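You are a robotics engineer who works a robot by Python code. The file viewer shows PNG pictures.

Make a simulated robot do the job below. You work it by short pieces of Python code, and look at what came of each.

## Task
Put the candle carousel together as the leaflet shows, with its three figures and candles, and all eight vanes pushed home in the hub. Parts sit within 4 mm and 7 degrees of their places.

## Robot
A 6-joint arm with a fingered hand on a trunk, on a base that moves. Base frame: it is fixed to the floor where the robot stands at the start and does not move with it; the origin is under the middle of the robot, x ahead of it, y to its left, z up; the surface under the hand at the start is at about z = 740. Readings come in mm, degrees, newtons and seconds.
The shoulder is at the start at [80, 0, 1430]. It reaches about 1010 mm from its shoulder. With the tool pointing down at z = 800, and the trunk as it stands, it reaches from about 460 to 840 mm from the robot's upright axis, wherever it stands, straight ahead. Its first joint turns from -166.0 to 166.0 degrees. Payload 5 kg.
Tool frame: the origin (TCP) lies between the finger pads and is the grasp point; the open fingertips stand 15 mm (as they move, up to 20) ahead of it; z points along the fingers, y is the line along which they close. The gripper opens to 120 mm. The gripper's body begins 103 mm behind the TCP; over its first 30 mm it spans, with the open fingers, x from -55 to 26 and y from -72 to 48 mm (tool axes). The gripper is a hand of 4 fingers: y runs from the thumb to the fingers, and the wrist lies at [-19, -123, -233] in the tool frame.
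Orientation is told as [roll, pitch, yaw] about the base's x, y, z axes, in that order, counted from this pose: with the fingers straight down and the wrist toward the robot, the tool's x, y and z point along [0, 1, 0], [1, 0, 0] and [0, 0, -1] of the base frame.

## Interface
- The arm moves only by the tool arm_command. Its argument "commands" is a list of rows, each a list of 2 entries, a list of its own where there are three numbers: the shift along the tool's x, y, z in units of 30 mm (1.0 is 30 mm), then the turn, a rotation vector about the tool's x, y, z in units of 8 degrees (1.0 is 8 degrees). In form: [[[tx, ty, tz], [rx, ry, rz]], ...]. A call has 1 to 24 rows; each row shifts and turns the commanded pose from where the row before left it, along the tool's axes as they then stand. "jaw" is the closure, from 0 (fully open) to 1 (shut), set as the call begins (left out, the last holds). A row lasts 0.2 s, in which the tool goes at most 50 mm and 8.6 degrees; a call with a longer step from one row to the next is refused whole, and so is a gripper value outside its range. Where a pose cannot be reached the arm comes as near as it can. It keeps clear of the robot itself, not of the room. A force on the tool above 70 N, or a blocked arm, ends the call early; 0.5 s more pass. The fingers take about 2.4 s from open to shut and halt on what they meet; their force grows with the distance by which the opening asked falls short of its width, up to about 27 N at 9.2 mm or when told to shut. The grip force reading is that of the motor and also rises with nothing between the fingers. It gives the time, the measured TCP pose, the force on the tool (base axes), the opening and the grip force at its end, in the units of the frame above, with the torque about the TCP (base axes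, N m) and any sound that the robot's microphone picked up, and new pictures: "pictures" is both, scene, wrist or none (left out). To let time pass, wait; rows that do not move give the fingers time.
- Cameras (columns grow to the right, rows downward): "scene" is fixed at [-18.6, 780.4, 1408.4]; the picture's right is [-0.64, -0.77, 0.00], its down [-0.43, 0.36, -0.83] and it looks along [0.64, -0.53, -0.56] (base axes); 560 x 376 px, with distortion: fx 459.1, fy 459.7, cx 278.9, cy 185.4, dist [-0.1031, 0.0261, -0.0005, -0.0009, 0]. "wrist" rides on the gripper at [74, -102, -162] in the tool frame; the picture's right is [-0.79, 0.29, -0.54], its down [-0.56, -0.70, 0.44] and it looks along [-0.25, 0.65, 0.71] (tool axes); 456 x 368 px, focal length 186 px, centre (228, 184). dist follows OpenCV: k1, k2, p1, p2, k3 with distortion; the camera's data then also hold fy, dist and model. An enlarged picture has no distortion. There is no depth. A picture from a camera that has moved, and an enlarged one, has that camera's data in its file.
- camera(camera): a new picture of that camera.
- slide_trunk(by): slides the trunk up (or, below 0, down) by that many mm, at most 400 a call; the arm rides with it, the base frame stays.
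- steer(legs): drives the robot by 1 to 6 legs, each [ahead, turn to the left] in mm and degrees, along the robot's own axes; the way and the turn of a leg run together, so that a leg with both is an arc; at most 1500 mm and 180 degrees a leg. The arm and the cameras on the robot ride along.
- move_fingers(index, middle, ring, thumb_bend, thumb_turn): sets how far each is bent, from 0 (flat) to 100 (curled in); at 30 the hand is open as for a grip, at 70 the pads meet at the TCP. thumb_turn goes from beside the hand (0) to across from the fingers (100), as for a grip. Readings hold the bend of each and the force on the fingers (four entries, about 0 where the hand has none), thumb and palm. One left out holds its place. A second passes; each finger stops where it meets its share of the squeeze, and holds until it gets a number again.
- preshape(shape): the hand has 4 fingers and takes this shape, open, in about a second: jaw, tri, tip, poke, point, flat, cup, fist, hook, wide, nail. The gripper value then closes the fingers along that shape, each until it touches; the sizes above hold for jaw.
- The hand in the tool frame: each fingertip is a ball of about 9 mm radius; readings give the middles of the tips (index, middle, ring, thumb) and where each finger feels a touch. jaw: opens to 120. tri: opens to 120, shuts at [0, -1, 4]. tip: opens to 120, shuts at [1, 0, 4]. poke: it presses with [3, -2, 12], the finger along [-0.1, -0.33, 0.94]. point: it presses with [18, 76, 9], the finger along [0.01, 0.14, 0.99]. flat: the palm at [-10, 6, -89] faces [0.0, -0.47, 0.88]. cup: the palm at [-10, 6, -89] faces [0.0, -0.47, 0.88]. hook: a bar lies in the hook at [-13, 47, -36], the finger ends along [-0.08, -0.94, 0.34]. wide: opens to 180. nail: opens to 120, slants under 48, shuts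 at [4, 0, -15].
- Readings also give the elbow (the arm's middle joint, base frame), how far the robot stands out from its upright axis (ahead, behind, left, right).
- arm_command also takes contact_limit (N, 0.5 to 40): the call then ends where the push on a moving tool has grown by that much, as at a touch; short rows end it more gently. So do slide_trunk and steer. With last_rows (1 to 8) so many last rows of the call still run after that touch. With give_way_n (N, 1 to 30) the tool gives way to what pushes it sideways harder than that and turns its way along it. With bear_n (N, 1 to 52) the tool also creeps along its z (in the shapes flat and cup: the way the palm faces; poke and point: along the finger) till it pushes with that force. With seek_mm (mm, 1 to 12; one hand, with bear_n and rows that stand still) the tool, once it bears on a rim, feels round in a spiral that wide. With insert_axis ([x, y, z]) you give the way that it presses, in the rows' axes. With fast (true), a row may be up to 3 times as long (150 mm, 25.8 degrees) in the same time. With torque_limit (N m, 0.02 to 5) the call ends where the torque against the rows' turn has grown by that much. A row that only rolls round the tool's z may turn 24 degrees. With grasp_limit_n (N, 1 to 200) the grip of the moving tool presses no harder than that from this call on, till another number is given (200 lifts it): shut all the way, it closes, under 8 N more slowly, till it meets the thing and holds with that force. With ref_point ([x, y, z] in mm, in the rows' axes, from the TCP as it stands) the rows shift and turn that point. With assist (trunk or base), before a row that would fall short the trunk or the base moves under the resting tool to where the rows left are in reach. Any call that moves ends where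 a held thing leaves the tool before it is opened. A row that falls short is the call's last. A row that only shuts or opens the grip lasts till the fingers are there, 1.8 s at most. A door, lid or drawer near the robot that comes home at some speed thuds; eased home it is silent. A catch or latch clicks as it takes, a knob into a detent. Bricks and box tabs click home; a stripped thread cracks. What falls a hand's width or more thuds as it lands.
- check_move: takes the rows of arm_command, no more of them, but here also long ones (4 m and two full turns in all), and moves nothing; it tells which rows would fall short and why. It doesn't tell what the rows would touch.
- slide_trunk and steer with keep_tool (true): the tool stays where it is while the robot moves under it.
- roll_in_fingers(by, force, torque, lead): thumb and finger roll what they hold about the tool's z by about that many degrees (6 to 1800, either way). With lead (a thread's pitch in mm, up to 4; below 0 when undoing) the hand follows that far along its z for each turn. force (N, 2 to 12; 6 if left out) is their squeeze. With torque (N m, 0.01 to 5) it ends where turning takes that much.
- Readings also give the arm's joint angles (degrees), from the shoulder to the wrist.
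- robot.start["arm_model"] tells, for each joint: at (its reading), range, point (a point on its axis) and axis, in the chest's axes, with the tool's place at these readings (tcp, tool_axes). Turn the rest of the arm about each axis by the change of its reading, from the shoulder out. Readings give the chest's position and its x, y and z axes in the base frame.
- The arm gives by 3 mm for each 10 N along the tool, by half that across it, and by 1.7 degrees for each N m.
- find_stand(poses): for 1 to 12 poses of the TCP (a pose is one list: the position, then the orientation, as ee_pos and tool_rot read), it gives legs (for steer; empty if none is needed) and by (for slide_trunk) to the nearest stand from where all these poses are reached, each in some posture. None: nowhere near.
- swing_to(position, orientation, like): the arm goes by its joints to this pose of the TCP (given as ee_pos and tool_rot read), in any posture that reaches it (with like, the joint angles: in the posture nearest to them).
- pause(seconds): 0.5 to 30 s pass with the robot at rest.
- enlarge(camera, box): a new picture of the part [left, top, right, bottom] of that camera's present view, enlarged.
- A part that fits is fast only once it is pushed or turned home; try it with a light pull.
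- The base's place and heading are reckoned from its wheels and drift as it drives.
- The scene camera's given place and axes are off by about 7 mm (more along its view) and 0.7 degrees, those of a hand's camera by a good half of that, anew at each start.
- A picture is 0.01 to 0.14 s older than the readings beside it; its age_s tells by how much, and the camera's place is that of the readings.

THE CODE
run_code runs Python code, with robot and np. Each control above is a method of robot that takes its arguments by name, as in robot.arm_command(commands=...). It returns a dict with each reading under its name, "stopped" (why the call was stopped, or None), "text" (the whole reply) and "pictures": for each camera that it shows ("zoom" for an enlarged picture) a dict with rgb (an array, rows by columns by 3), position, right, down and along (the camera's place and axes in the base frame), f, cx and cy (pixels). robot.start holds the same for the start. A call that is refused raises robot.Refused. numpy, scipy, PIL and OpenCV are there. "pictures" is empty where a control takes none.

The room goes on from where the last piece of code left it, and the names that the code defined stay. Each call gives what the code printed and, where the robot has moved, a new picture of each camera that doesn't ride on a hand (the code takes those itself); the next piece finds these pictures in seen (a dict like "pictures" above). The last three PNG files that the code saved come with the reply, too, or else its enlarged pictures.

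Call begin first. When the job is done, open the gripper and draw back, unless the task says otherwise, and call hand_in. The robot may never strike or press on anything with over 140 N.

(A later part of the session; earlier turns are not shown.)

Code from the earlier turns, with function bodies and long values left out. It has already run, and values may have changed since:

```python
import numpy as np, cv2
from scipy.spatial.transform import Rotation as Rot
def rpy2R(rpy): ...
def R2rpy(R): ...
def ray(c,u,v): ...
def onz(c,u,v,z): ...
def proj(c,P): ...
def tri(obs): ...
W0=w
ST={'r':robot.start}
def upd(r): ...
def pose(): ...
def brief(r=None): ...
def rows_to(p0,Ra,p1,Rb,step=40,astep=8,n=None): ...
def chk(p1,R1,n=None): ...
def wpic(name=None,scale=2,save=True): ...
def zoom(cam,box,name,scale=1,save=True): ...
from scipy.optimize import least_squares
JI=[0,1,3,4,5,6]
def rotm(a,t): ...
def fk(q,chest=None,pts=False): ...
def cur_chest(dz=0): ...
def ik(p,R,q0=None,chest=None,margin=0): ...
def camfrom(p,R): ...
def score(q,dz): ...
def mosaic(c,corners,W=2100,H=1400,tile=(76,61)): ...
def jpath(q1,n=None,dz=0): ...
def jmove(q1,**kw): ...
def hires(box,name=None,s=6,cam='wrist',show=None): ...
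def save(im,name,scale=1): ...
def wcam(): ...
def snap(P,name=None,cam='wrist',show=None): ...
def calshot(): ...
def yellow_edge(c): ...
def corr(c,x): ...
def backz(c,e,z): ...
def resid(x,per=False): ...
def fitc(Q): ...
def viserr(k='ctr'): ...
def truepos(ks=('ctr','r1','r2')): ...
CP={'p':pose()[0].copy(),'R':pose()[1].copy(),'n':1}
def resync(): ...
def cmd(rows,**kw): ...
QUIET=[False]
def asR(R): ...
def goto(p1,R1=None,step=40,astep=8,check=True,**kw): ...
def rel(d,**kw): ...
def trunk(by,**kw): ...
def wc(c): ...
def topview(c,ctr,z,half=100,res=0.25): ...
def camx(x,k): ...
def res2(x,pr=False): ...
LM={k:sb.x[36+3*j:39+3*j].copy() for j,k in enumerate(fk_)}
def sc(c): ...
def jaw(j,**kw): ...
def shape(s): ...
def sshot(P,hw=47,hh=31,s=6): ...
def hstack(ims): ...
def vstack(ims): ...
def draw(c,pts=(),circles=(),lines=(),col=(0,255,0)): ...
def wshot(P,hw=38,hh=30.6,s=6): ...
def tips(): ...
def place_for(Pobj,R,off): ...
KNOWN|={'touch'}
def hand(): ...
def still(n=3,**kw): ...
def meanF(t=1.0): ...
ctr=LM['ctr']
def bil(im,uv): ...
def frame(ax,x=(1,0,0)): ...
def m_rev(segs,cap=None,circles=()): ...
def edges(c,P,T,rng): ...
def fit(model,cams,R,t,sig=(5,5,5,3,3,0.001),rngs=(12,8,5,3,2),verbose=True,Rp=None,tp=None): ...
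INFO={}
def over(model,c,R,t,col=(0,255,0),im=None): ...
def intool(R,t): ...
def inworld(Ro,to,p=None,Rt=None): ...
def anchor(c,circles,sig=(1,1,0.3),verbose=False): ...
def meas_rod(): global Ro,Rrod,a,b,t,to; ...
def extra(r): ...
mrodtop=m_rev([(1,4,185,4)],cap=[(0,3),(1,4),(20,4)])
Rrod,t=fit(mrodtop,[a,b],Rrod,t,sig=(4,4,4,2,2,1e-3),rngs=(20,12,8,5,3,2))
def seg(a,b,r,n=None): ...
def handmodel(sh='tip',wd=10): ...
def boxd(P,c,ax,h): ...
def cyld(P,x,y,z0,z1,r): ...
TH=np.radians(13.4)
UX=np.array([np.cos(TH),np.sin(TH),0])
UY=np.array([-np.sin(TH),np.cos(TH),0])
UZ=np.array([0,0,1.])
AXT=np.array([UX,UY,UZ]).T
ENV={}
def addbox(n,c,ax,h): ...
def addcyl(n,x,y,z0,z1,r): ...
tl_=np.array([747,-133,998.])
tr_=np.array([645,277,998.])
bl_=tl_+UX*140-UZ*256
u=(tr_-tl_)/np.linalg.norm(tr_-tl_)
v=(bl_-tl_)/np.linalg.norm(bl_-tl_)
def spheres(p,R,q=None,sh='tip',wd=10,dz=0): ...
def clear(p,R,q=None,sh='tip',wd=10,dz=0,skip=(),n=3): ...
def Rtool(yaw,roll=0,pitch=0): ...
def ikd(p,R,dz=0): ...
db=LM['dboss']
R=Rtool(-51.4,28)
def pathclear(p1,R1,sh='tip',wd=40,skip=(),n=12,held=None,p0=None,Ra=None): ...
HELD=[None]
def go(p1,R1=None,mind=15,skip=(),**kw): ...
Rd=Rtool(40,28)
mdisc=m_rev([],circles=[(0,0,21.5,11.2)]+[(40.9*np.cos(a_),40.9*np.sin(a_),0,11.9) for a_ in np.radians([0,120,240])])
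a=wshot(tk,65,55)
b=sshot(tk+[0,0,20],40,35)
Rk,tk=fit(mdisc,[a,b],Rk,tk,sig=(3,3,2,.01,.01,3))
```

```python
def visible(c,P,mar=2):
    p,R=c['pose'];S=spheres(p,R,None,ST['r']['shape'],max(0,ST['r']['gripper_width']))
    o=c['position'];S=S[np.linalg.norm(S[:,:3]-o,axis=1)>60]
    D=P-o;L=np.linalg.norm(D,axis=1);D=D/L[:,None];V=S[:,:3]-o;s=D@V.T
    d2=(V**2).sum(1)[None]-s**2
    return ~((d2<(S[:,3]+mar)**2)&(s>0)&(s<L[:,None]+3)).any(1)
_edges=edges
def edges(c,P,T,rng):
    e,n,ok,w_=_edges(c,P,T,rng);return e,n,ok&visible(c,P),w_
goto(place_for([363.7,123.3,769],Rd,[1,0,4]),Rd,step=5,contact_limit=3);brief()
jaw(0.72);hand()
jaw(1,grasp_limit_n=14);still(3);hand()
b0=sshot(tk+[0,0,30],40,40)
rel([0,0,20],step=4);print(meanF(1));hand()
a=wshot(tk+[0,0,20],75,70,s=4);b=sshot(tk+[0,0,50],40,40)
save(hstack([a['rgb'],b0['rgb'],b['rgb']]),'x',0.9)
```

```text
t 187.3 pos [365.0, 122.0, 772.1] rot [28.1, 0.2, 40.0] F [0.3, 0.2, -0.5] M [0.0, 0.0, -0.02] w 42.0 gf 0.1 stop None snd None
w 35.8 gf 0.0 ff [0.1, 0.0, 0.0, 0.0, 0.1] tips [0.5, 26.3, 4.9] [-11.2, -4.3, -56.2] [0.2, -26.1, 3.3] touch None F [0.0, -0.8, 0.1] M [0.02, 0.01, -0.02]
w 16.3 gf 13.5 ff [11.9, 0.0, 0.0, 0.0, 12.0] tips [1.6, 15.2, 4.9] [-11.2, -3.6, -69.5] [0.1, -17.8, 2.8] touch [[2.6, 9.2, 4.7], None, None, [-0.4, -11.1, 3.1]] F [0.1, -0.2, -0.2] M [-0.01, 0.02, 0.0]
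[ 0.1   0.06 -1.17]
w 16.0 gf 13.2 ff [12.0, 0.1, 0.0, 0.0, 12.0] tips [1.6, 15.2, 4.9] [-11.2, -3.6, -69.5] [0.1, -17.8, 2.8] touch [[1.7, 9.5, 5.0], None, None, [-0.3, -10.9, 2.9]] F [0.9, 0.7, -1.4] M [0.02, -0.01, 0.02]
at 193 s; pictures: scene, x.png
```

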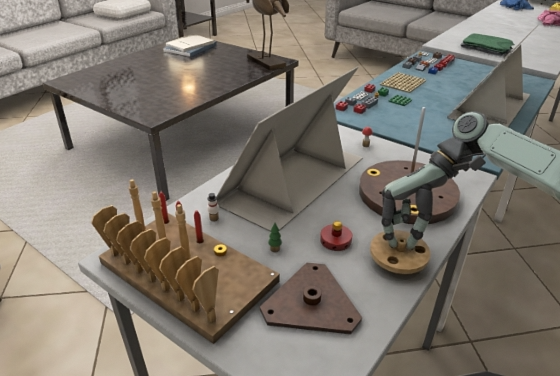

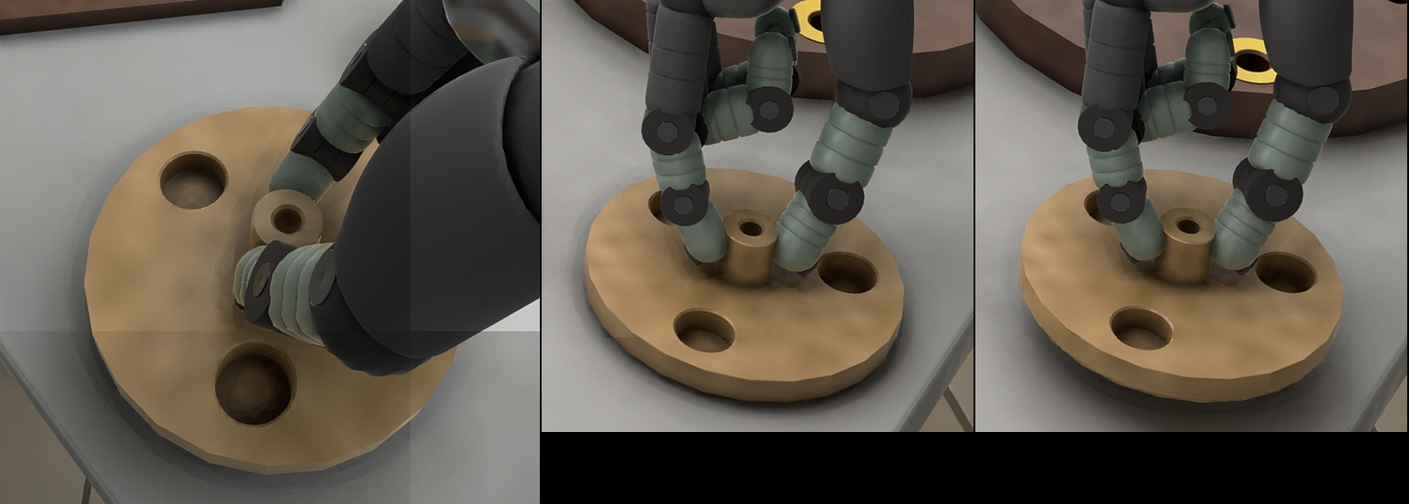

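```python
def radfit(c,ctr_,z,r0,rng=6):
    t=np.array([ctr_[0],ctr_[1],z]);a_=np.linspace(0,2*np.pi,72,endpoint=False)
    for g in(rng,3):
        P=t+r0*np.c_[np.cos(a_),np.sin(a_),0*a_];e,n,ok,w_=_edges(c,P,np.c_[-np.sin(a_),np.cos(a_),0*a_],g)
        Q=backz(c,e[ok],z);s=least_squares(lambda x:np.linalg.norm(Q[:,:2]-x[:2],axis=1)-x[2],[t[0],t[1],r0],loss='cauchy',f_scale=.2);t[:2]=s.x[:2];r0=s.x[2]
    return s.x
print('rim',radfit(c2b,db,754,66),'boss',radfit(c2b,db,775.5,11),'bore',radfit(c2b,db,775.5,4.5),[radfit(c2b,LM[k],754,11.9) for k in('dh1','dh2','dh3')])
del ENV['disc']
rel([0,0,60],step=15);trunk(70)
p,R=pose();cc=R.T@(np.array([0,0,-22.]))
HELD[0]=np.array([np.r_[R.T@[r_*np.cos(a_),r_*np.sin(a_),-22]+[1,0,4],10] for r_ in(0,30,58) for a_ in np.linspace(0,6.28,16)])
go([470,70,1060],Rtool(0,28),step=25,astep=4)
Rd2=Rtool(-51.4,28)
go([505,5,1060],Rd2,step=25,astep=4);brief();hand()
T=np.array([504,-97.5,977.5])
a=wshot(T,60,50);b=sshot(T+[0,30,0],55,45)
save(hstack([draw(a,[T]),draw(b,[T])]),'x',0.9)
```

```text
rim [363.61 123.5   65.51] boss [363.55 123.4   10.94] bore [363.38 123.32   4.21] [array([403.38, 112.64,  11.7 ]), array([334.4 ,  94.35,  11.35]), array([352.76, 162.77,  11.33])]
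t 201.7 pos [505.4, 5.1, 1059.4] rot [28.1, 0.2, -51.4] F [0.2, 0.4, -1.6] M [-0.02, -0.01, 0.0] w 14.7 gf 13.7 stop None snd None
w 14.7 gf 13.7 ff [12.1, 0.1, 0.0, 0.0, 12.0] tips [2.6, 15.7, 5.1] [-11.2, -3.6, -69.5] [0.6, -17.9, 3.4] touch [[2.4, 9.7, 4.9], None, None, [1.2, -11.0, 2.7]] F [0.2, 0.4, -1.6] M [-0.02, -0.01, 0.0]
at 202 s; pictures: scene, x.png
```

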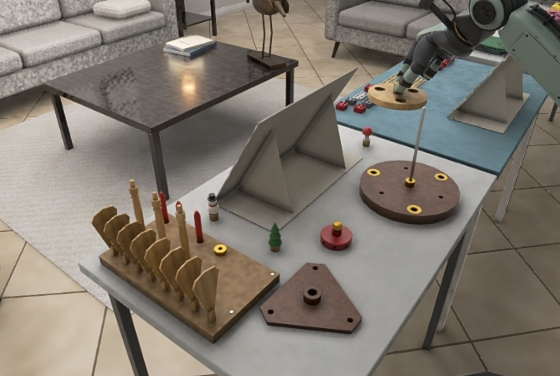

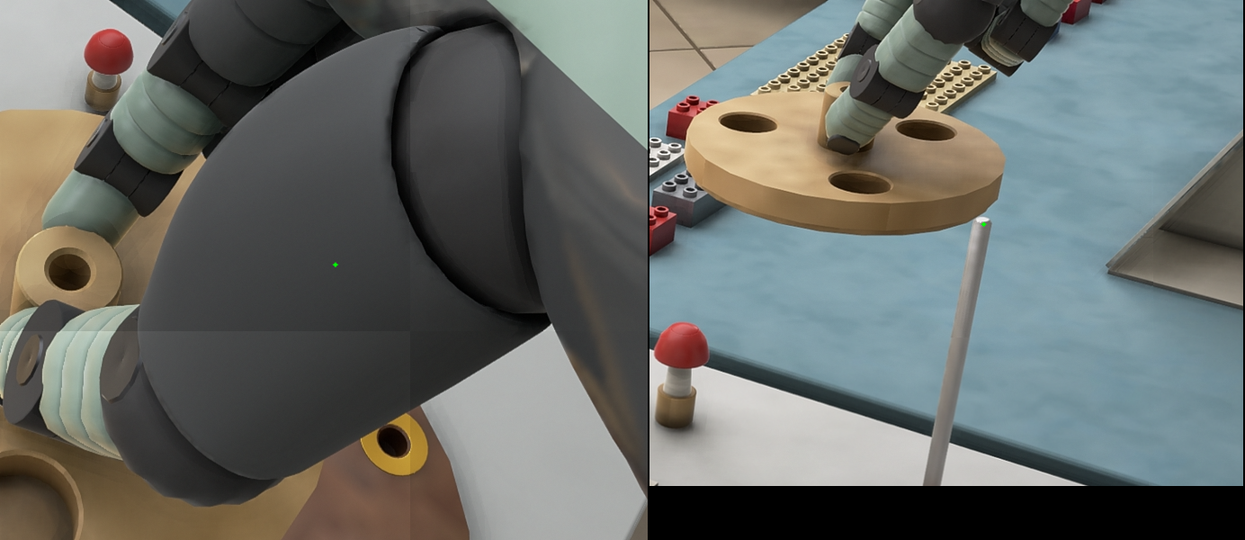

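```python
go([520,-205,1055],Rd2,step=25);meanF(1)
p,R=pose()
mdisc=m_rev([],circles=[(0,0,21.5,10.95),(0,0,21.5,4.3)]+[(41.1*np.cos(a_),41.1*np.sin(a_),0,11.8) for a_ in np.radians([0,120,240])])
mdisc_s=m_rev([(-13,65.7,-1,65.7)],cap=[(-14,65.6),(0,65.6)],circles=[(0,0,0,65.5)]+[(41.1*np.cos(a_),41.1*np.sin(a_),0,11.8) for a_ in np.radians([0,120,240])])
mdisc_w=m_rev([],circles=[(0,0,0,65.5),(0,0,21.5,4.3)]+[(41.1*np.cos(a_),41.1*np.sin(a_),0,11.8) for a_ in np.radians([0,120,240])])
tk=p+R@[1.5,-1,4]-[0,0,13];Rk=Rot.from_euler('z',13.4,degrees=True).as_matrix()
a=wshot(tk,85,80,s=4);b=sshot(tk+[0,0,0],40,25)
md={id(a):mdisc_w,id(b):mdisc_s}
Rk,tk=fit(md,[a],Rk,tk,sig=(3,3,2,3,3,5),rngs=(16,12,8,5,3,2));print(tk,Rot.from_matrix(Rk).as_euler('xyz',degrees=True))
Rk2,tk2=fit(md,[a,b],Rk,tk,sig=(3,3,2,3,3,5));print(tk2,Rot.from_matrix(Rk2).as_euler('xyz',degrees=True))
a2=wshot(T+[0,0,-50],45,60,s=4);b2=sshot(T+[0,0,-90],20,55,s=6)
save(hstack([over(md,a,Rk2,tk2),over(md,b,Rk2,tk2)]),'x',0.9)
save(hstack([draw(a2,[T,ctr]),draw(b2,[T,ctr])]),'y',0.9)
```

```text
fit n 111 inl 0.83 moved [-1.24 -1.24 -3.94  2.89 -0.06  4.54]
[ 520.56 -202.7  1037.54] [ 2.88 -0.18 17.94]
fit n 209 inl 0.61 moved [ 0.11 -0.27 -0.3  -0.44  0.08  0.02]
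[ 520.74 -202.91 1037.23] [ 2.45 -0.09 17.96]
at 205 s; pictures: scene, x.png, y.png
```

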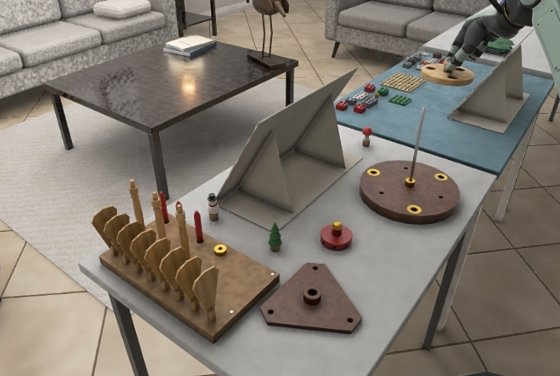

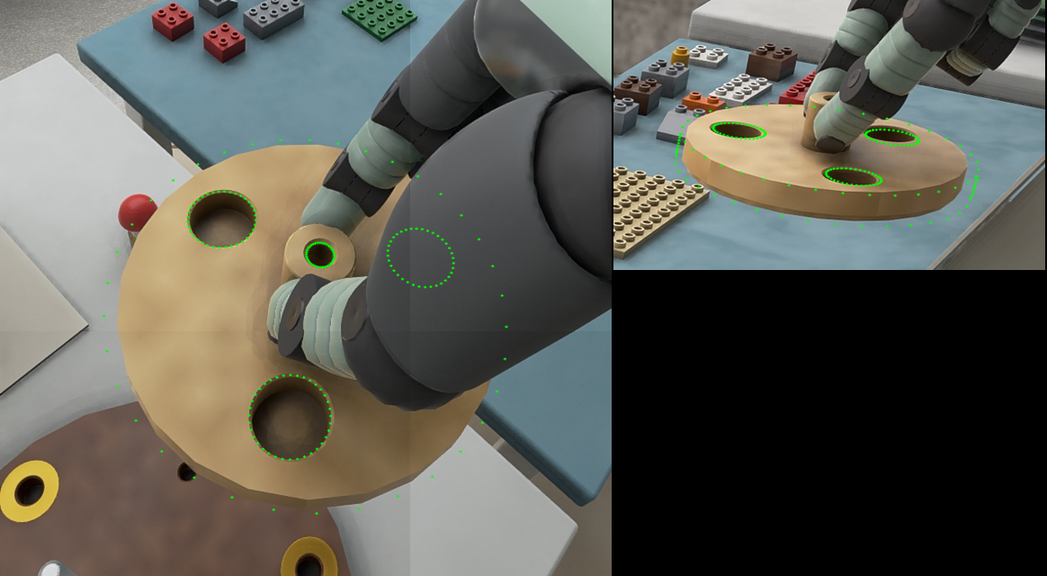

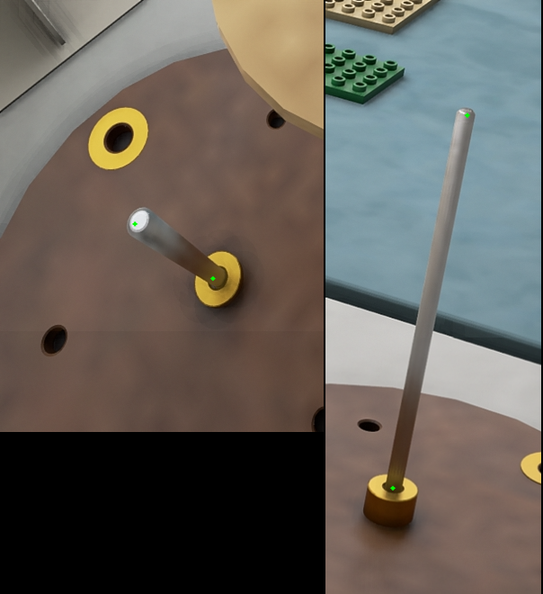

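```python
print('rim',radfit(c2b,db,754,61.5,4))
RD=radfit(c2b,db,754,61.5,4)[2]
DH=[(41.1*np.cos(a_),41.1*np.sin(a_),0,11.8) for a_ in np.radians([0,120,240])]
mdisc_s=m_rev([(-12,RD+.2,-1,RD+.2)],cap=[(-13.5,RD+.1),(0,RD+.1)],circles=[(0,0,0,RD)]+DH)
mdisc_w=m_rev([],circles=[(0,0,0,RD),(0,0,21.5,4.3)]+DH)
BASEC=[(503.3,-97.2,781.5,11.6),(601.95,-74.0,766,16.7),(433.3,-23.3,766.1,16.7),(473.35,-194.1,767.5,16.7)]
def anchor(c,circles,sig=(.7,.7,.7,.15,.15,.15),verbose=False,rngs=(10,7,5,3,2)):
    "move and turn camera c a little so that known level circles (x,y,z,r) match the picture"
    o=c['pose'][0] if c['cam']=='wrist' else np.array([500,0,800.])
    m=m_rev([],circles=[(x-o[0],y-o[1],z-o[2],r) for x,y,z,r in circles]);R,t=fit(m,[c],np.eye(3),o,sig=sig,rngs=rngs,verbose=verbose)
    return movecam(c,(R,t,o))
def movecam(c,A):
    R,t,o=A;d=dict(c);d['position']=R.T@(c['position']-t)+o
    for k in('right','down','along'): d[k]=R.T@c[k]
    d['A']=A;d['shift']=o-t;return d
a2a=anchor(a2,BASEC,verbose=True);aa=movecam(a,a2a['A'])
md={id(aa):mdisc_w,id(b):mdisc_s}
Rk,tk=fit(md,[aa],Rk,tk,sig=(3,3,2,3,3,5),rngs=(12,8,5,3,2));print(tk,Rot.from_matrix(Rk).as_euler('xyz',degrees=True))
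Rk2,tk2=fit(md,[aa,b],Rk,tk,sig=(3,3,2,3,3,5));print(tk2,Rot.from_matrix(Rk2).as_euler('xyz',degrees=True))
T,e=tri([(a2a,140/.9,219/.9),(b2,465.5/.9-a2['rgb'].shape[1]-2,112/.9)]);print('rodtop',T,e)
save(hstack([over(md,aa,Rk2,tk2),over(md,b,Rk2,tk2),draw(a2a,[T,ctr])]),'x',0.9)
```

```text
rim [363.28 123.2   61.7 ]
fit n 70 inl 1.00 moved [-1.47 -2.42  3.93 -0.01  0.04  0.09]
fit n 119 inl 0.75 moved [ 2.01  1.42 -3.61 -1.51 -0.09 -0.36]
[ 521.99 -200.55 1034.02] [ 1.38 -0.25 17.57]
fit n 229 inl 0.56 moved [-1.38  1.92  4.16  0.95  0.95 -0.51]
[ 520.1  -199.24 1038.22] [ 2.33  0.71 17.1 ]
rodtop [504.93 -97.38 978.48] [0.13 0.13]
at 205 s; pictures: x.png
```

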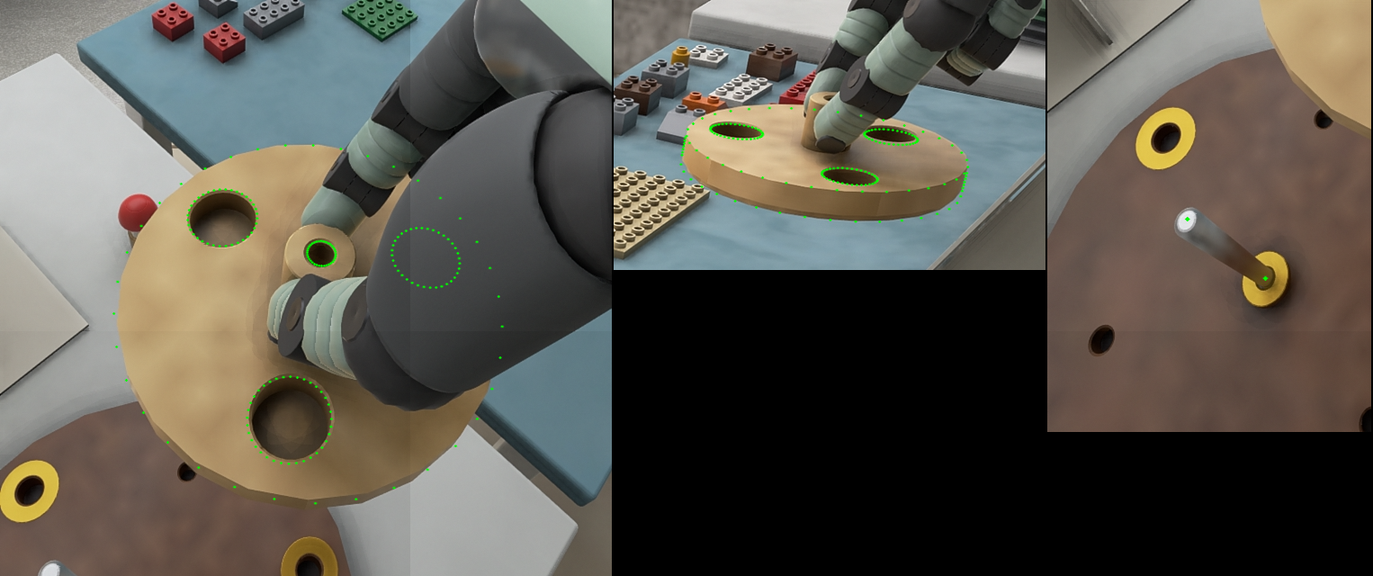

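```python
BC=np.array([503.0,-97.15]);BA=13.17
def pol(r,a,z=0): return np.array([BC[0]+r*np.cos(np.radians(a)),BC[1]+r*np.sin(np.radians(a)),z])
BASEC=[(BC[0],BC[1],781.6,11.6)]+[tuple(pol(101.5,BA+120*i,766.3))+(16.7,) for i in range(3)]
def fit(model,cams,R,t,sig=(5,5,5,3,3,0.001),rngs=(12,8,5,3,2),verbose=True,Rp=None,tp=None,dw=1.0):
    "sig: prior in the part's own axes (mm, deg)"
    R0_,t0_=(R if Rp is None else Rp).copy(),np.array(t if tp is None else tp,float);sig=np.array(sig,float)
    x=np.r_[R0_.T@(np.array(t)-t0_),np.degrees(Rot.from_matrix(R0_.T@R).as_rotvec())]/sig
    def ps(x): y=x*sig;return R0_@Rot.from_rotvec(np.radians(y[3:])).as_matrix(),t0_+R0_@y[:3]
    for rng in rngs:
        R,t=ps(x);D=[]
        for c in cams:
            P,T=(model[id(c)] if isinstance(model,dict) else model)(c,R,t)
            if len(P)<2: continue
            e,n,ok,w_=edges(c,P@R.T+t,T@R.T,rng)
            if ok.sum()>1: D.append((c,P[ok],e[ok],n[ok],w_[ok]))
        if not D: INFO['inl']=0;INFO['n']=0;return ps(x)
        fs=max(0.7,rng/4)
        def raw(x):
            R,t=ps(x);return np.concatenate([((proj(c,P@R.T+t)-e)*n).sum(1) for c,P,e,n,w_ in D])
        W=np.concatenate([d[4] for d in D])
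        def f(x):
            r=raw(x);return np.r_[np.sign(r)*fs*np.sqrt(np.log1p((r/fs)**2))*W*dw,x*0.7]
        x=least_squares(f,x).x
    r=raw(x);R,t=ps(x)
    INFO['inl']=float((abs(r)<1).mean());INFO['n']=len(r)
    if verbose: print('fit n',len(r),'inl %.2f'%INFO['inl'],'moved',x*sig)
    return R,t
def anchor(c,circles,sig=(.8,.8,.8,.15,.15,.15),verbose=False,rngs=(10,7,5,3,2)):
    o=c['pose'][0] if c['cam']=='wrist' else np.array([500,0,800.])
    m=m_rev([],circles=[(x-o[0],y-o[1],z-o[2],r) for x,y,z,r in circles]);R,t=fit(m,[c],np.eye(3),o,sig=sig,rngs=rngs,verbose=verbose,dw=0.2)
    return movecam(c,(R,t,o))
a2a=anchor(a2,BASEC,verbose=True);aa=movecam(a,a2a['A'])
T,e=tri([(a2a,140/.9,219/.9),(b2,465.5/.9-a2['rgb'].shape[1]-2,112/.9)]);print('rodtop',T,e)
md={id(aa):mdisc_w,id(b):mdisc_s}
Rk2,tk2=fit(md,[aa,b],Rk2,tk2,sig=(3,3,2,3,3,5));print(tk2,Rot.from_matrix(Rk2).as_euler('xyz',degrees=True))
Ro,to=intool(Rk2,tk2)
def level(Rw):
    "hand orientation that makes the held part's z upright"
    z=Rw[:,2]*np.sign(Rw[2,2]);v=np.cross(z,[0,0,1.]);return Rot.from_rotvec(v*np.arcsin(min(1,np.linalg.norm(v)))/(np.linalg.norm(v)+1e-12)).as_matrix()@CP['R']
Rd3=level(Rk2)
bore=to+Ro@[0,0,-14]
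goto(T+[0,0,25]-Rd3@bore,Rd3,step=20)
goto(T+[0,0,7]-Rd3@bore,Rd3,step=5,contact_limit=3);meanF(1)
def meas_disc():
    global a,b,Rk,tk,Ro,to,md
    Rk,tk=inworld(Ro,to)
    a=wshot(tk,85,80,s=4);b=sshot(tk+[0,0,-20],35,31)
    md={id(a):mdisc_w,id(b):mdisc_s}
    Rk,tk=fit(md,[a,b],Rk,tk,sig=(3,3,2,3,3,5),verbose=False);Ro,to=intool(Rk,tk)
    print('bore-T',tk+Rk@[0,0,-14]-T,Rot.from_matrix(Rk).as_euler('xyz',degrees=True),'inl %.2f'%INFO['inl'],'off',tk+Rk@[0,0,-14]-CP['p'])
meas_disc()
save(hstack([over(md,a,Rk,tk),over(md,b,Rk,tk,im=draw(b,[T,T-[0,0,50]]))]),'x',0.8)
```

```text
fit n 67 inl 0.67 moved [-0.27 -0.84 -0.07 -0.15  0.04  0.  ]
rodtop [504.96 -98.06 978.12] [0.47 0.47]
fit n 276 inl 0.66 moved [ 0.14 -2.82  0.02 -1.02 -0.31  0.98]
[ 521.07 -201.9  1038.12] [ 1.32  0.37 18.06]
bore-T [0.41 0.5  6.02] [ 0.27 -0.08 16.68] inl 0.66 off [  2.39   2.28 -33.74]
at 209 s; pictures: scene, x.png
```

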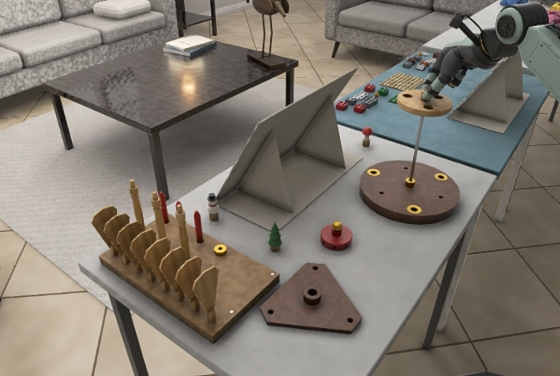

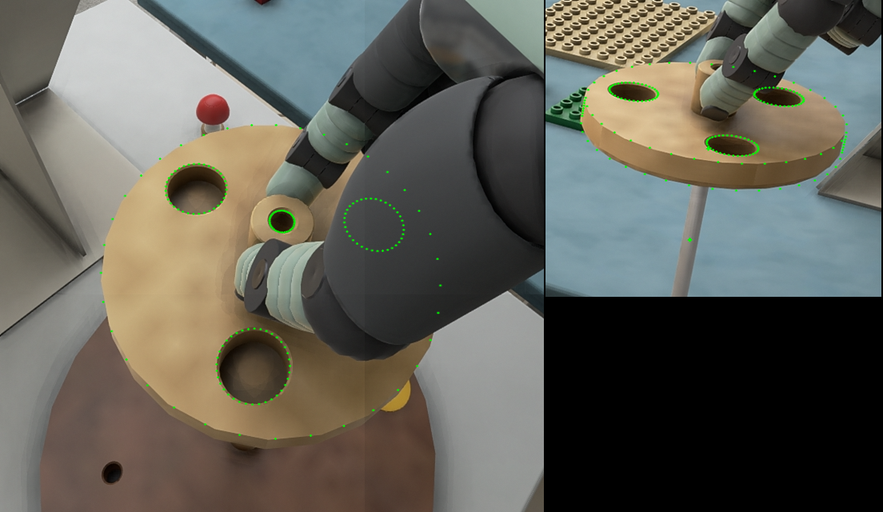

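```python
QUIET[0]=True
def probe(p_at,ax,depth,up=4,offs=((0,0),),lim=2.0,step=1.2,fmax=1.2,R=None,ex=None,F0=None,verbose=True):
    """p_at: TCP at which the part just meets the mouth; go along ax by depth. Retry at side offsets if blocked."""
    ax=np.array(ax,float);B=frame(ax,ex if ex is not None else ([1,0,0] if abs(ax[0])<.9 else [0,1,0]));R=asR(R).copy()
    for k,o in enumerate(offs):
        d=B[:,0]*o[0]+B[:,1]*o[1]
        goto(p_at+d-ax*up,R,step=4,check=False)
        if F0 is None: F0=meanF(1.5)
        for rep in range(3):
            r=goto(p_at+d+ax*depth,R,step=step,contact_limit=lim,check=False)
            F=meanF(0.8)-F0;s=(pose()[0]-p_at)@ax
            if not r['stopped'] or -F@ax>fmax or s<0.45*depth and rep>0: break
        if verbose:print(' try',k,o,'stop',bool(r['stopped']),'depth %.1f'%s,'F',F)
        if not r['stopped'] and -F@ax<fmax: return True,d
        goto(CP['p']-ax*(max(s,0)+up),R,step=4,check=False)
    return False,None
SP=[(0,0),(0,0),(1.5,0),(-1.5,0),(0,1.5),(0,-1.5),(2,2),(-2,-2),(2,-2),(-2,2)]
off=tk+Rk@[0,0,-14]-CP['p'];off=(off+Rd3@bore)/2
ok,d=probe(T-off,[0,0,-1],7,offs=SP[:6]);print(ok,d);hand();meas_disc()
save(hstack([over(md,a,Rk,tk),over(md,b,Rk,tk,im=draw(b,[T,T-[0,0,50]]))]),'x',0.8)
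```

```text
try 0 (0, 0) stop False depth 6.8 F [-0.19  0.27  0.37]
True [0. 0. 0.]
w 14.7 gf 14.0 ff [12.2, 0.0, 0.0, 0.0, 12.4] tips [2.6, 15.7, 5.1] [-11.2, -3.6, -69.5] [1.1, -18.0, 3.0] touch [[1.7, 10.6, 5.5], None, None, [0.7, -9.2, 2.4]] F [0.2, -0.4, -1.3] M [-0.02, 0.0, 0.03]
bore-T [-0.05  0.01 -7.42] [ 0.27 -0.04 16.8 ] inl 0.71 off [  2.1    2.02 -33.89]
at 214 s; pictures: scene, x.png
```

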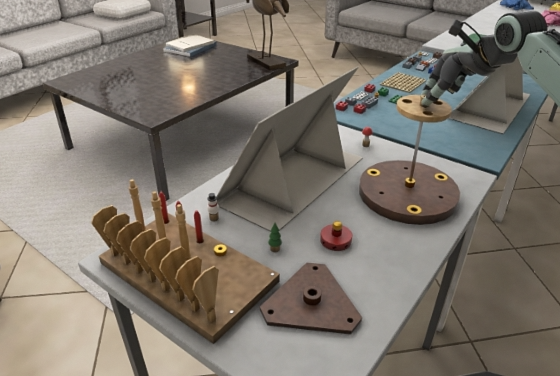

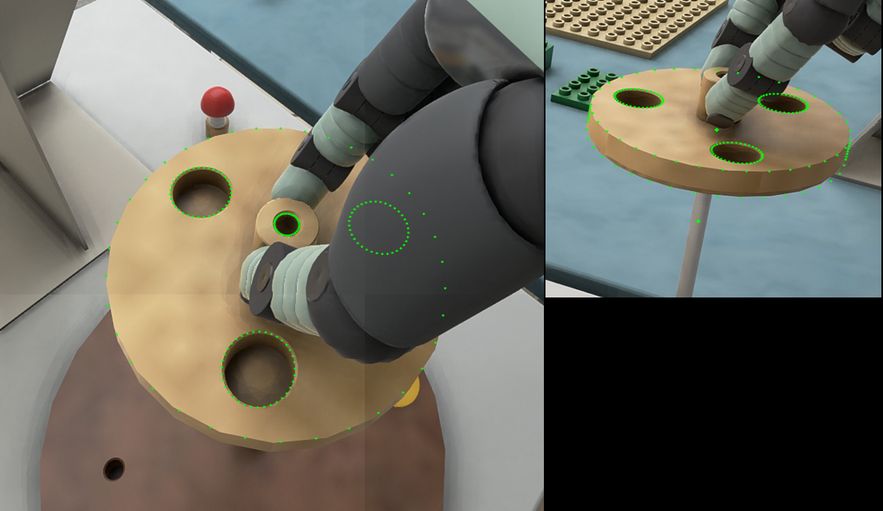

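```python
off=np.array([2.2,2.1,-33.8])
r=goto(np.array([504.2,-97.6,925])-off,step=3,contact_limit=3);brief()
if not r['stopped']:
    r=goto(np.array([503.7,-97.4,880])-off,step=4,contact_limit=3);brief()
print(meanF(1));hand()
p=pose()[0]
a=wshot(p+[0,0,30],75,70,s=3);b=sshot(p+[0,0,30],45,50,s=4)
save(hstack([a['rgb'],b['rgb']]),'x')
```

```text
Traceback (most recent call last):
  File "code49", line 3, in <module>
    r=goto(np.array([504.2,-97.6,925])-off,step=3,contact_limit=3);brief()
  File "code23", line 33, in goto
    if 'every row is in reach' not in c['text']: raise RuntimeError('unreachable: '+c['text'])
                                                 ^^^^^^^^^^^^^^^^^^^^^^^^^^^^^^^^^^^^^^^^^^^^^
RuntimeError: unreachable: would fall short: row 5 (row 5: the arm would meet the robot's body; short by 3.0 mm and 0.0 degrees; the last pose is in reach with the trunk moved by -50.0 mm; with assist the robot looks for a place from which the rows are in reach)
fingertips at the last pose, as now bent (base frame): [[515.0, -111.0, 955.0], [466.0, -124.0, 1015.0], [447.0, -137.0, 1012.0], [492.0, -85.0, 956.0]]
at 214 s; pictures: scene
```

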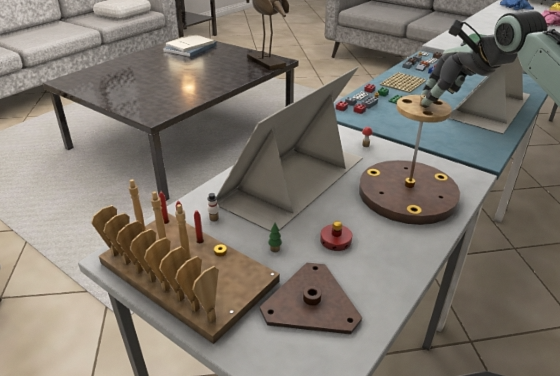

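```python
r=trunk(-40,contact_limit=3);brief()
if not r['stopped']: r=trunk(-45,contact_limit=3);brief()
print(meanF(1));hand();print(ST['r']['joint angles'],pose()[0]+off)
p=pose()[0]
a=wshot(p+[0,0,30],75,70,s=3);b=sshot(p+[0,0,30],45,50,s=4)
save(hstack([a['rgb'],b['rgb']]),'x')
```

```text
t 216.9 pos [503.1, -99.9, 964.7] rot [28.1, -1.5, -51.5] F [-0.1, -0.4, -0.9] M [-0.01, -0.02, 0.0] w 14.7 gf 14.7 stop None snd None
t 220.2 pos [503.0, -100.1, 919.1] rot [28.1, -1.5, -51.5] F [0.3, 0.2, -1.0] M [0.01, 0.01, 0.02] w 14.7 gf 14.1 stop None snd None
[ 0.06 -0.06 -0.99]
w 14.7 gf 13.8 ff [12.1, 0.0, 0.0, 0.0, 12.3] tips [2.6, 15.7, 5.1] [-11.2, -3.6, -69.5] [1.1, -18.0, 3.0] touch [[1.7, 10.6, 4.9], None, None, [1.4, -10.9, 3.3]] F [0.4, 1.2, -1.5] M [0.03, -0.01, 0.0]
[18.0, -16.1, 0.0, 126.3, -1.8, -63.7, 42.8] [505.1 -98.  885.1]
at 221 s; pictures: scene, x.png
```

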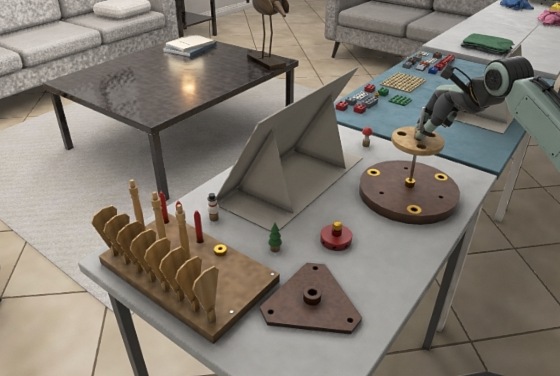

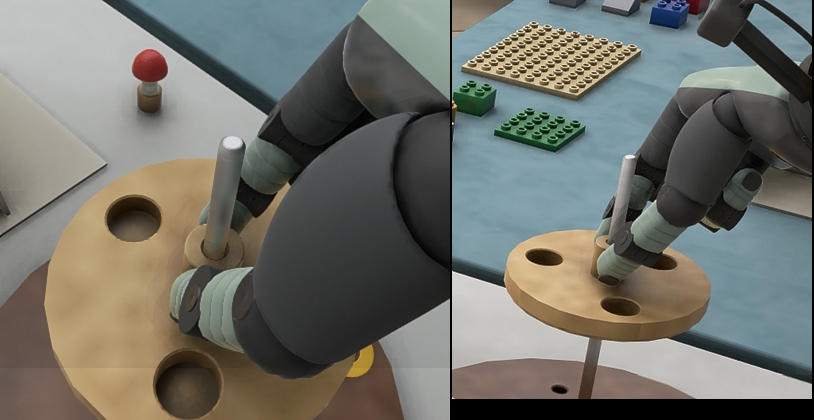

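```python
def Rz(a): return Rot.from_euler('z',a,degrees=True).as_matrix()
try: rel([-1.3,0.6,-3],R1=Rz(-3)@CP['R'],step=2,contact_limit=4)
except RuntimeError as e: print(e)
r=trunk(-45,contact_limit=3);print(pose()[0]+off,meanF(.7))
if not r['stopped']: r=trunk(-45,contact_limit=3);print(pose()[0]+off,meanF(.7))
p=pose()[0]
a=wshot(p+[0,0,30],75,70,s=3);b=sshot(p+[0,0,30],45,50,s=4)
save(hstack([a['rgb'],b['rgb']]),'x')
```

```text
[506.5 -97.3 840.5] [ 0.1  -0.17 -0.88]
[505.4 -99.3 794.4] [ 0.15  0.03 -0.73]
at 230 s; pictures: scene, x.png
```

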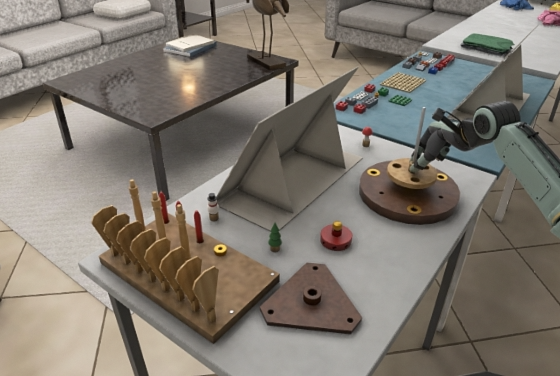

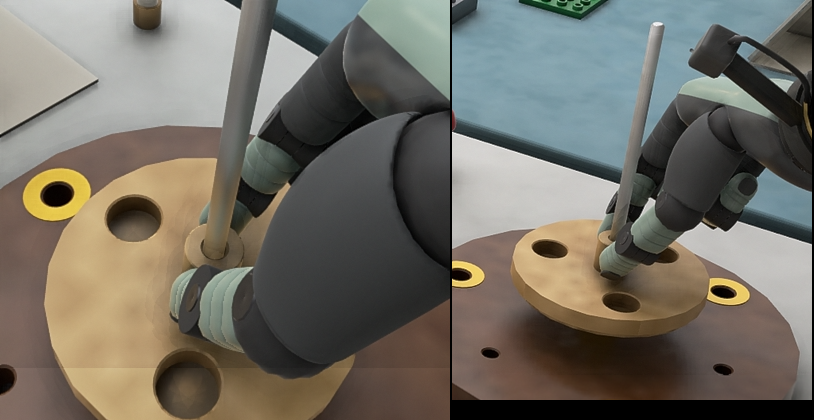

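```python
r=trunk(-9,contact_limit=3)
for i in range(5):
    r=trunk(-2,contact_limit=3);F=meanF(.7);print(pose()[0]+off,F)
    if r['stopped'] or F[2]>1: break
jaw(0.68);hand()
trunk(10)
p,R=pose()
hx=np.array([R[0,0],R[1,0],0]);hx/=np.linalg.norm(hx)
goto(p-hx*20+[0,0,10],step=6,contact_limit=4)
trunk(60);brief()
tk=np.r_[BC,795.5];Rk=Rz(13.2)
a=anchor(wshot(tk,100,90,s=3),BASEC[1:],verbose=True);b=sshot(tk,60,40,s=4)
md={id(a):mdisc_w,id(b):mdisc_s}
Rk,tk=fit(md,[a,b],Rk,tk,sig=(3,3,2,3,3,5));print(tk,Rot.from_matrix(Rk).as_euler('xyz',degrees=True))
save(hstack([over(md,a,Rk,tk),over(md,b,Rk,tk,im=draw(b,circles=[(c_[:3],c_[3]) for c_ in BASEC[1:]]))]),'x')
```

```text
[504.6 -97.7 783.6] [-0.22 -0.02 -0.87]
[505.8 -98.2 782.8] [-0.21 -0.1  -1.23]
[504.8 -98.1 781.3] [0.23 0.09 0.25]
STOPPED the force on the tool changed by as much as was asked; the commanded pose is now the measured one
[504.8 -98.2 781.2] [0.   0.26 0.63]
w 37.8 gf 0.1 ff [0.0, 0.0, 0.1, 0.1, 0.0] tips [-0.6, 27.6, 4.4] [-10.7, -5.3, -56.1] [0.3, -29.9, 2.9] touch None F [-0.6, -0.5, -0.2] M [0.03, 0.01, -0.01]
Traceback (most recent call last):
  File "code52", line 10, in <module>
    goto(p-hx*20+[0,0,10],step=6,contact_limit=4)
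    ~~~~^^^^^^^^^^^^^^^^^^^^^^^^^^^^^^^^^^^^^^^^^
  File "code23", line 33, in goto
    if 'every row is in reach' not in c['text']: raise RuntimeError('unreachable: '+c['text'])
                                                 ^^^^^^^^^^^^^^^^^^^^^^^^^^^^^^^^^^^^^^^^^^^^^
RuntimeError: unreachable: would fall short: row 1, 2, 3, 4 (row 1: the arm would meet the robot's body; short by 4.0 mm and 0.0 degrees; the last pose is in reach with the trunk moved by -50.0 mm; with assist the robot looks for a place from which the rows are in reach)
fingertips at the last pose, as now bent (base frame): [[507.0, -133.0, 831.0], [454.0, -130.0, 878.0], [434.0, -142.0, 876.0], [470.0, -87.0, 831.0]]
at 240 s; pictures: scene
```

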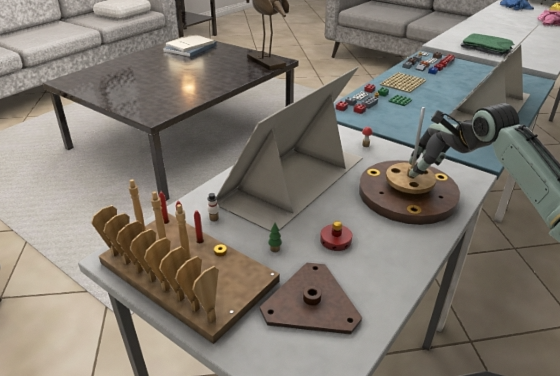

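```python
rel([0,0,60],step=8,contact_limit=4);brief()
tk=np.r_[BC,795.5];Rk=Rz(13.2)
a=anchor(wshot(tk,100,90,s=3),BASEC[1:],verbose=True);b=sshot(tk,60,40,s=4)
md={id(a):mdisc_w,id(b):mdisc_s}
Rk,tk=fit(md,[a,b],Rk,tk,sig=(3,3,2,3,3,5));print(tk,Rot.from_matrix(Rk).as_euler('xyz',degrees=True))
save(hstack([over(md,a,Rk,tk),over(md,b,Rk,tk,im=draw(b,circles=[(c_[:3],c_[3]) for c_ in BASEC[1:]]))]),'x')
rel([0,0,60],step=10,contact_limit=4);trunk(100);brief();print(ST['r']['chest position'])
```

```text
t 242.7 pos [502.8, -98.5, 883.1] rot [28.1, -1.5, -52.0] F [-0.5, 0.1, -0.5] M [0.05, -0.01, 0.02] w 38.0 gf 0.1 stop None snd None
fit n 54 inl 0.94 moved [-0.08  0.52  0.01  0.04  0.    0.03]
fit n 271 inl 0.77 moved [ 0.79 -0.15  0.41  0.13  0.71  3.15]
[503.8  -97.12 795.91] [ 0.15  0.71 16.35]
t 247.2 pos [501.7, -99.7, 1042.9] rot [28.0, -1.3, -52.0] F [-0.7, -0.5, 0.1] M [0.0, -0.01, 0.0] w 38.0 gf 0.0 stop None snd None
[-0.2, -0.7, 1438.7]
at 247 s; pictures: scene, x.png
```

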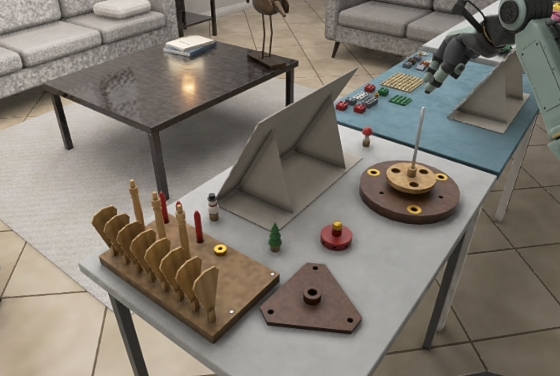

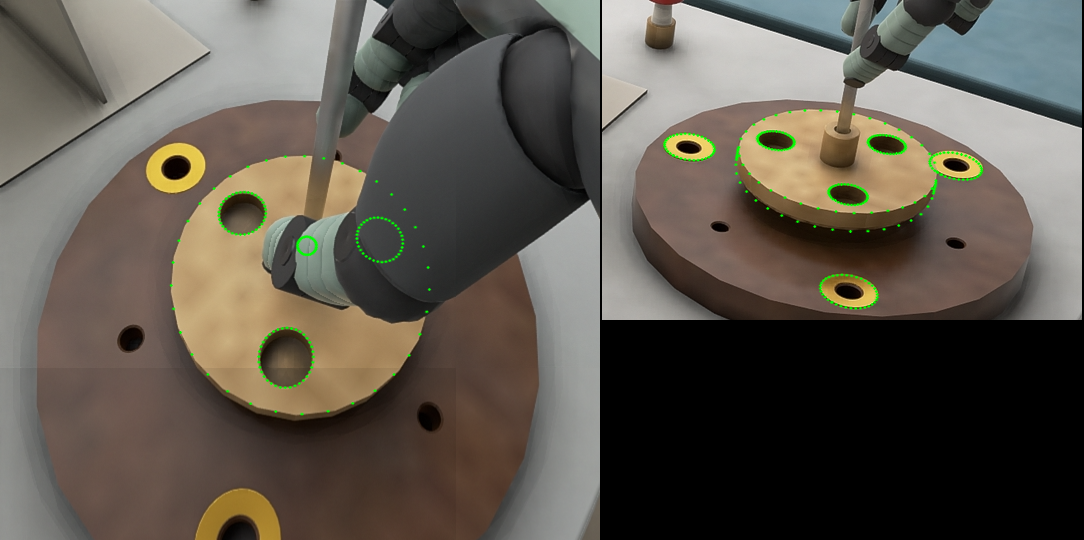

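```python
HELD[0]=None;addcyl('disc',BC[0],BC[1],781,796,62);addcyl('dboss',BC[0],BC[1],781,818,11)
def sideview(c,P,hw=22,z0=735,z1=820,res=0.2):
    "picture unrolled on the upright plane through P that faces the camera, with a 5 mm grid"
    v=np.array(P,float)-c['position'];v[2]=0;v/=np.linalg.norm(v);rt=np.array([v[1],-v[0],0])
    xs=np.arange(-hw,hw,res);zs=np.arange(z1,z0,-res);X,Z=np.meshgrid(xs,zs)
    Q=np.array([P[0],P[1],0])+X[...,None]*rt+Z[...,None]*UZ;uv=proj(c,Q.reshape(-1,3)).reshape(X.shape+(2,)).astype(np.float32)
    im=cv2.remap(c['rgb'],uv[...,0],uv[...,1],cv2.INTER_CUBIC)
    for z in np.arange(np.ceil(z0/10)*10,z1,10):
        y=int((z1-z)/res);cv2.line(im,(0,y),(12,y),(0,0,255),1);cv2.putText(im,'%d'%z,(13,y+4),0,.35,(0,0,255),1)
        for x in np.arange(-20,21,5): cv2.circle(im,(int((x+hw)/res),y),1,(0,0,255),-1)
    return im
LM['mush']=tri([(cs3b,61/.8,39/.8),(wc(W0),203.5,204)])[0];print(LM['mush'],onz(cs3b,52.5/.8,119.5/.8,740))
LM['mush'][:2]=onz(cs3b,52.5/.8,119.5/.8,740)[:2]
save(hstack([sideview(cs2b,LM['tree']),sideview(cs1b,LM['snow']),sideview(cs3b,LM['mush']),sideview(cs1b,LM['C1'],z0=755,z1=850),sideview(cs1b,LM['P1'],z0=820,z1=915),sideview(cs1b,LM['bush'],z0=745,z1=790)]),'x')
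def test(P,R,off=(1,0,4),sh='tip',wd=40,skip=(),dz=0,lab=''):
    p=place_for(P,R,off);q,e=ikd(p,R,dz);print(lab,q[JI].round(),round(e,1),clear(p,R,q,sh,wd,dz,skip))
for yaw in(50,70,90): test(pol(41,16.3,815),Rtool(yaw,20),lab='tree put %d'%yaw)
for yaw in(40,70,100): test([558,297,768],Rtool(yaw,20),skip=['tree'],lab='tree get %d'%yaw)
for yaw in(20,46): test(pol(41,136.3,825),Rtool(yaw,-22),lab='snow put %d'%yaw)
for yaw in(-10,10,25,40): test([732.7,340.6,780],Rtool(yaw,-22),skip=['snow'],lab='snow get %d'%yaw,dz=-150)
for yaw in(-14,0): test(pol(41,256.3,825),Rtool(yaw,15),lab='mush put %d'%yaw)
for yaw in(-14,0,20): test(np.r_[LM['mush'][:2],780],Rtool(yaw,15),skip=['mush'],lab='mush get %d'%yaw,dz=-50)
```

```text
[ 738.55 -204.04  801.24] [ 744.82 -211.36  740.  ]
tree put 50 [ 28.  21.  69.  41. -98. -68.] 0.0 [(3, 'dboss'), (9, 'disc'), (9, 'rod')]
tree put 70 [  25.   29.   56.   37. -104.  -85.] 0.0 [(9, 'disc'), (13, 'dboss'), (19, 'rod')]
tree put 90 [  20.   37.   42.   30. -108. -102.] 0.0 [(9, 'disc'), (23, 'dboss'), (29, 'rod')]
tree get 40 [-18.  14.  71.  34. -59. -27.] 0.0 [(3, 'strut1'), (18, 'table'), (42, 'top')]
tree get 70 [-16.  29.  48.  43. -73. -60.] 0.0 [(-30, 'strut1'), (11, 'board'), (18, 'table')]
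tree get 100 [-18.  48.  12.  40. -74. -91.] 15.7 [(-53, 'board'), (-42, 'strut1'), (18, 'table')]
snow put 20 [ 10. -17. 116.   3. -57. -38.] 0.0 [(6, 'rod'), (18, 'disc'), (19, 'dboss')]
snow put 46 [ 23. -14. 114.  29. -68. -79.] 0.0 [(10, 'rod'), (18, 'disc'), (29, 'dboss')]
snow get -10 [-38.  59.  20. -43. -72.  52.] 0.0 [(1, 'P2'), (3, 'P1'), (12, 'board')]
snow get 10 [-37.  43.  51. -35. -70.  24.] 0.0 [(-4, 'P1'), (14, 'board'), (29, 'table')]
snow get 25 [-35.  38.  61. -26. -65.   6.] 0.0 [(16, 'board'), (28, 'C2'), (29, 'table')]
snow get 40 [-32.  35.  67. -14. -62. -14.] 0.0 [(5, 'board'), (21, 'C2'), (29, 'table')]
mush put -14 [ 34.  -7. 106.  25. -69. -18.] 0.0 [(19, 'disc'), (29, 'dboss'), (35, 'rod')]
mush put 0 [ 37.  -2. 102.  33. -77. -33.] 0.0 [(19, 'disc'), (23, 'dboss'), (28, 'rod')]
mush get -14 [ 26.  32.  54.  24. -53. -16.] 0.0 [(30, 'table'), (45, 'rod'), (66, 'strut0')]
mush get 0 [ 28.  39.  42.  34. -57. -36.] 0.0 [(30, 'table'), (65, 'rod'), (91, 'board')]
mush get 20 [ 29.  54.  12.  44. -56. -66.] 11.2 [(30, 'table'), (78, 'board'), (109, 'rod')]
at 247 s; pictures: x.png
```

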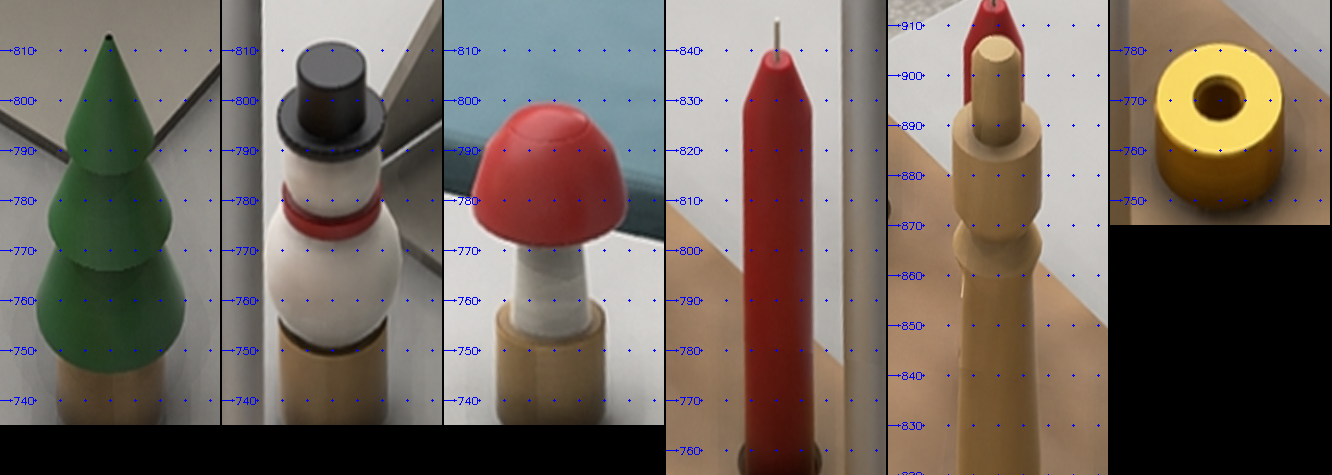

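```python
addcyl('mush',*LM['mush'][:2],740,798,16)
for yaw in(70,90): test(pol(41,16.3,815),Rtool(yaw,12),lab='tree put %d'%yaw)
for yaw in(0,15,30): test([558,297,768],Rtool(yaw,12),skip=['tree'],lab='tree get %d'%yaw)
Rt_=Rtool(15,12)
go([500,50,1050],Rtool(0,12));go([520,270,950],Rt_)
jaw(0.6)
go(place_for([558.1,297.4,845],Rt_,[1,0,4]),Rt_);brief()
mtree=m_rev([(1,10.9,10,10.9),(18.5,14.9,30,11),(36.5,12.2,47,8.3),(52.5,8.9,71,1.2)],cap=[(0,10.9),(12,10.9)])
t=np.r_[LM['tree'][:2],740]
a=wshot(t+[0,0,30],38,30);b=sshot(t+[0,0,50],25,31)
Rf,t=fit(mtree,[a,b],np.eye(3),t,sig=(3,3,.5,.01,.01,.001),rngs=(8,5,3,2));print(t)
save(hstack([over(mtree,a,Rf,t),over(mtree,b,Rf,t)]),'x')
```

```text
tree put 70 [  25.   23.   67.   37. -103.  -86.] 0.0 [(9, 'disc'), (13, 'dboss'), (19, 'rod')]
tree put 90 [  21.   30.   57.   32. -109. -103.] 0.0 [(9, 'disc'), (23, 'dboss'), (29, 'rod')]
tree get 0 [-33.   6.  83. -13. -53.  41.] 0.0 [(18, 'table'), (19, 'strut1'), (30, 'top')]
tree get 15 [-28.   7.  82.   2. -51.  16.] 0.0 [(18, 'table'), (19, 'strut1'), (33, 'top')]
tree get 30 [-23.   9.  79.  17. -53.  -8.] 0.0 [(18, 'table'), (22, 'strut1'), (38, 'top')]
t 252.7 pos [557.3, 296.7, 846.7] rot [12.1, 0.1, 15.1] F [-0.7, -0.5, -0.4] M [0.01, 0.02, -0.01] w 45.7 gf 0.1 stop None snd None
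fit n 115 inl 0.79 moved [ 1.59 -1.17 -1.53 -0.    0.    0.  ]
[559.71 296.26 738.47]
at 253 s; pictures: scene, x.png
```

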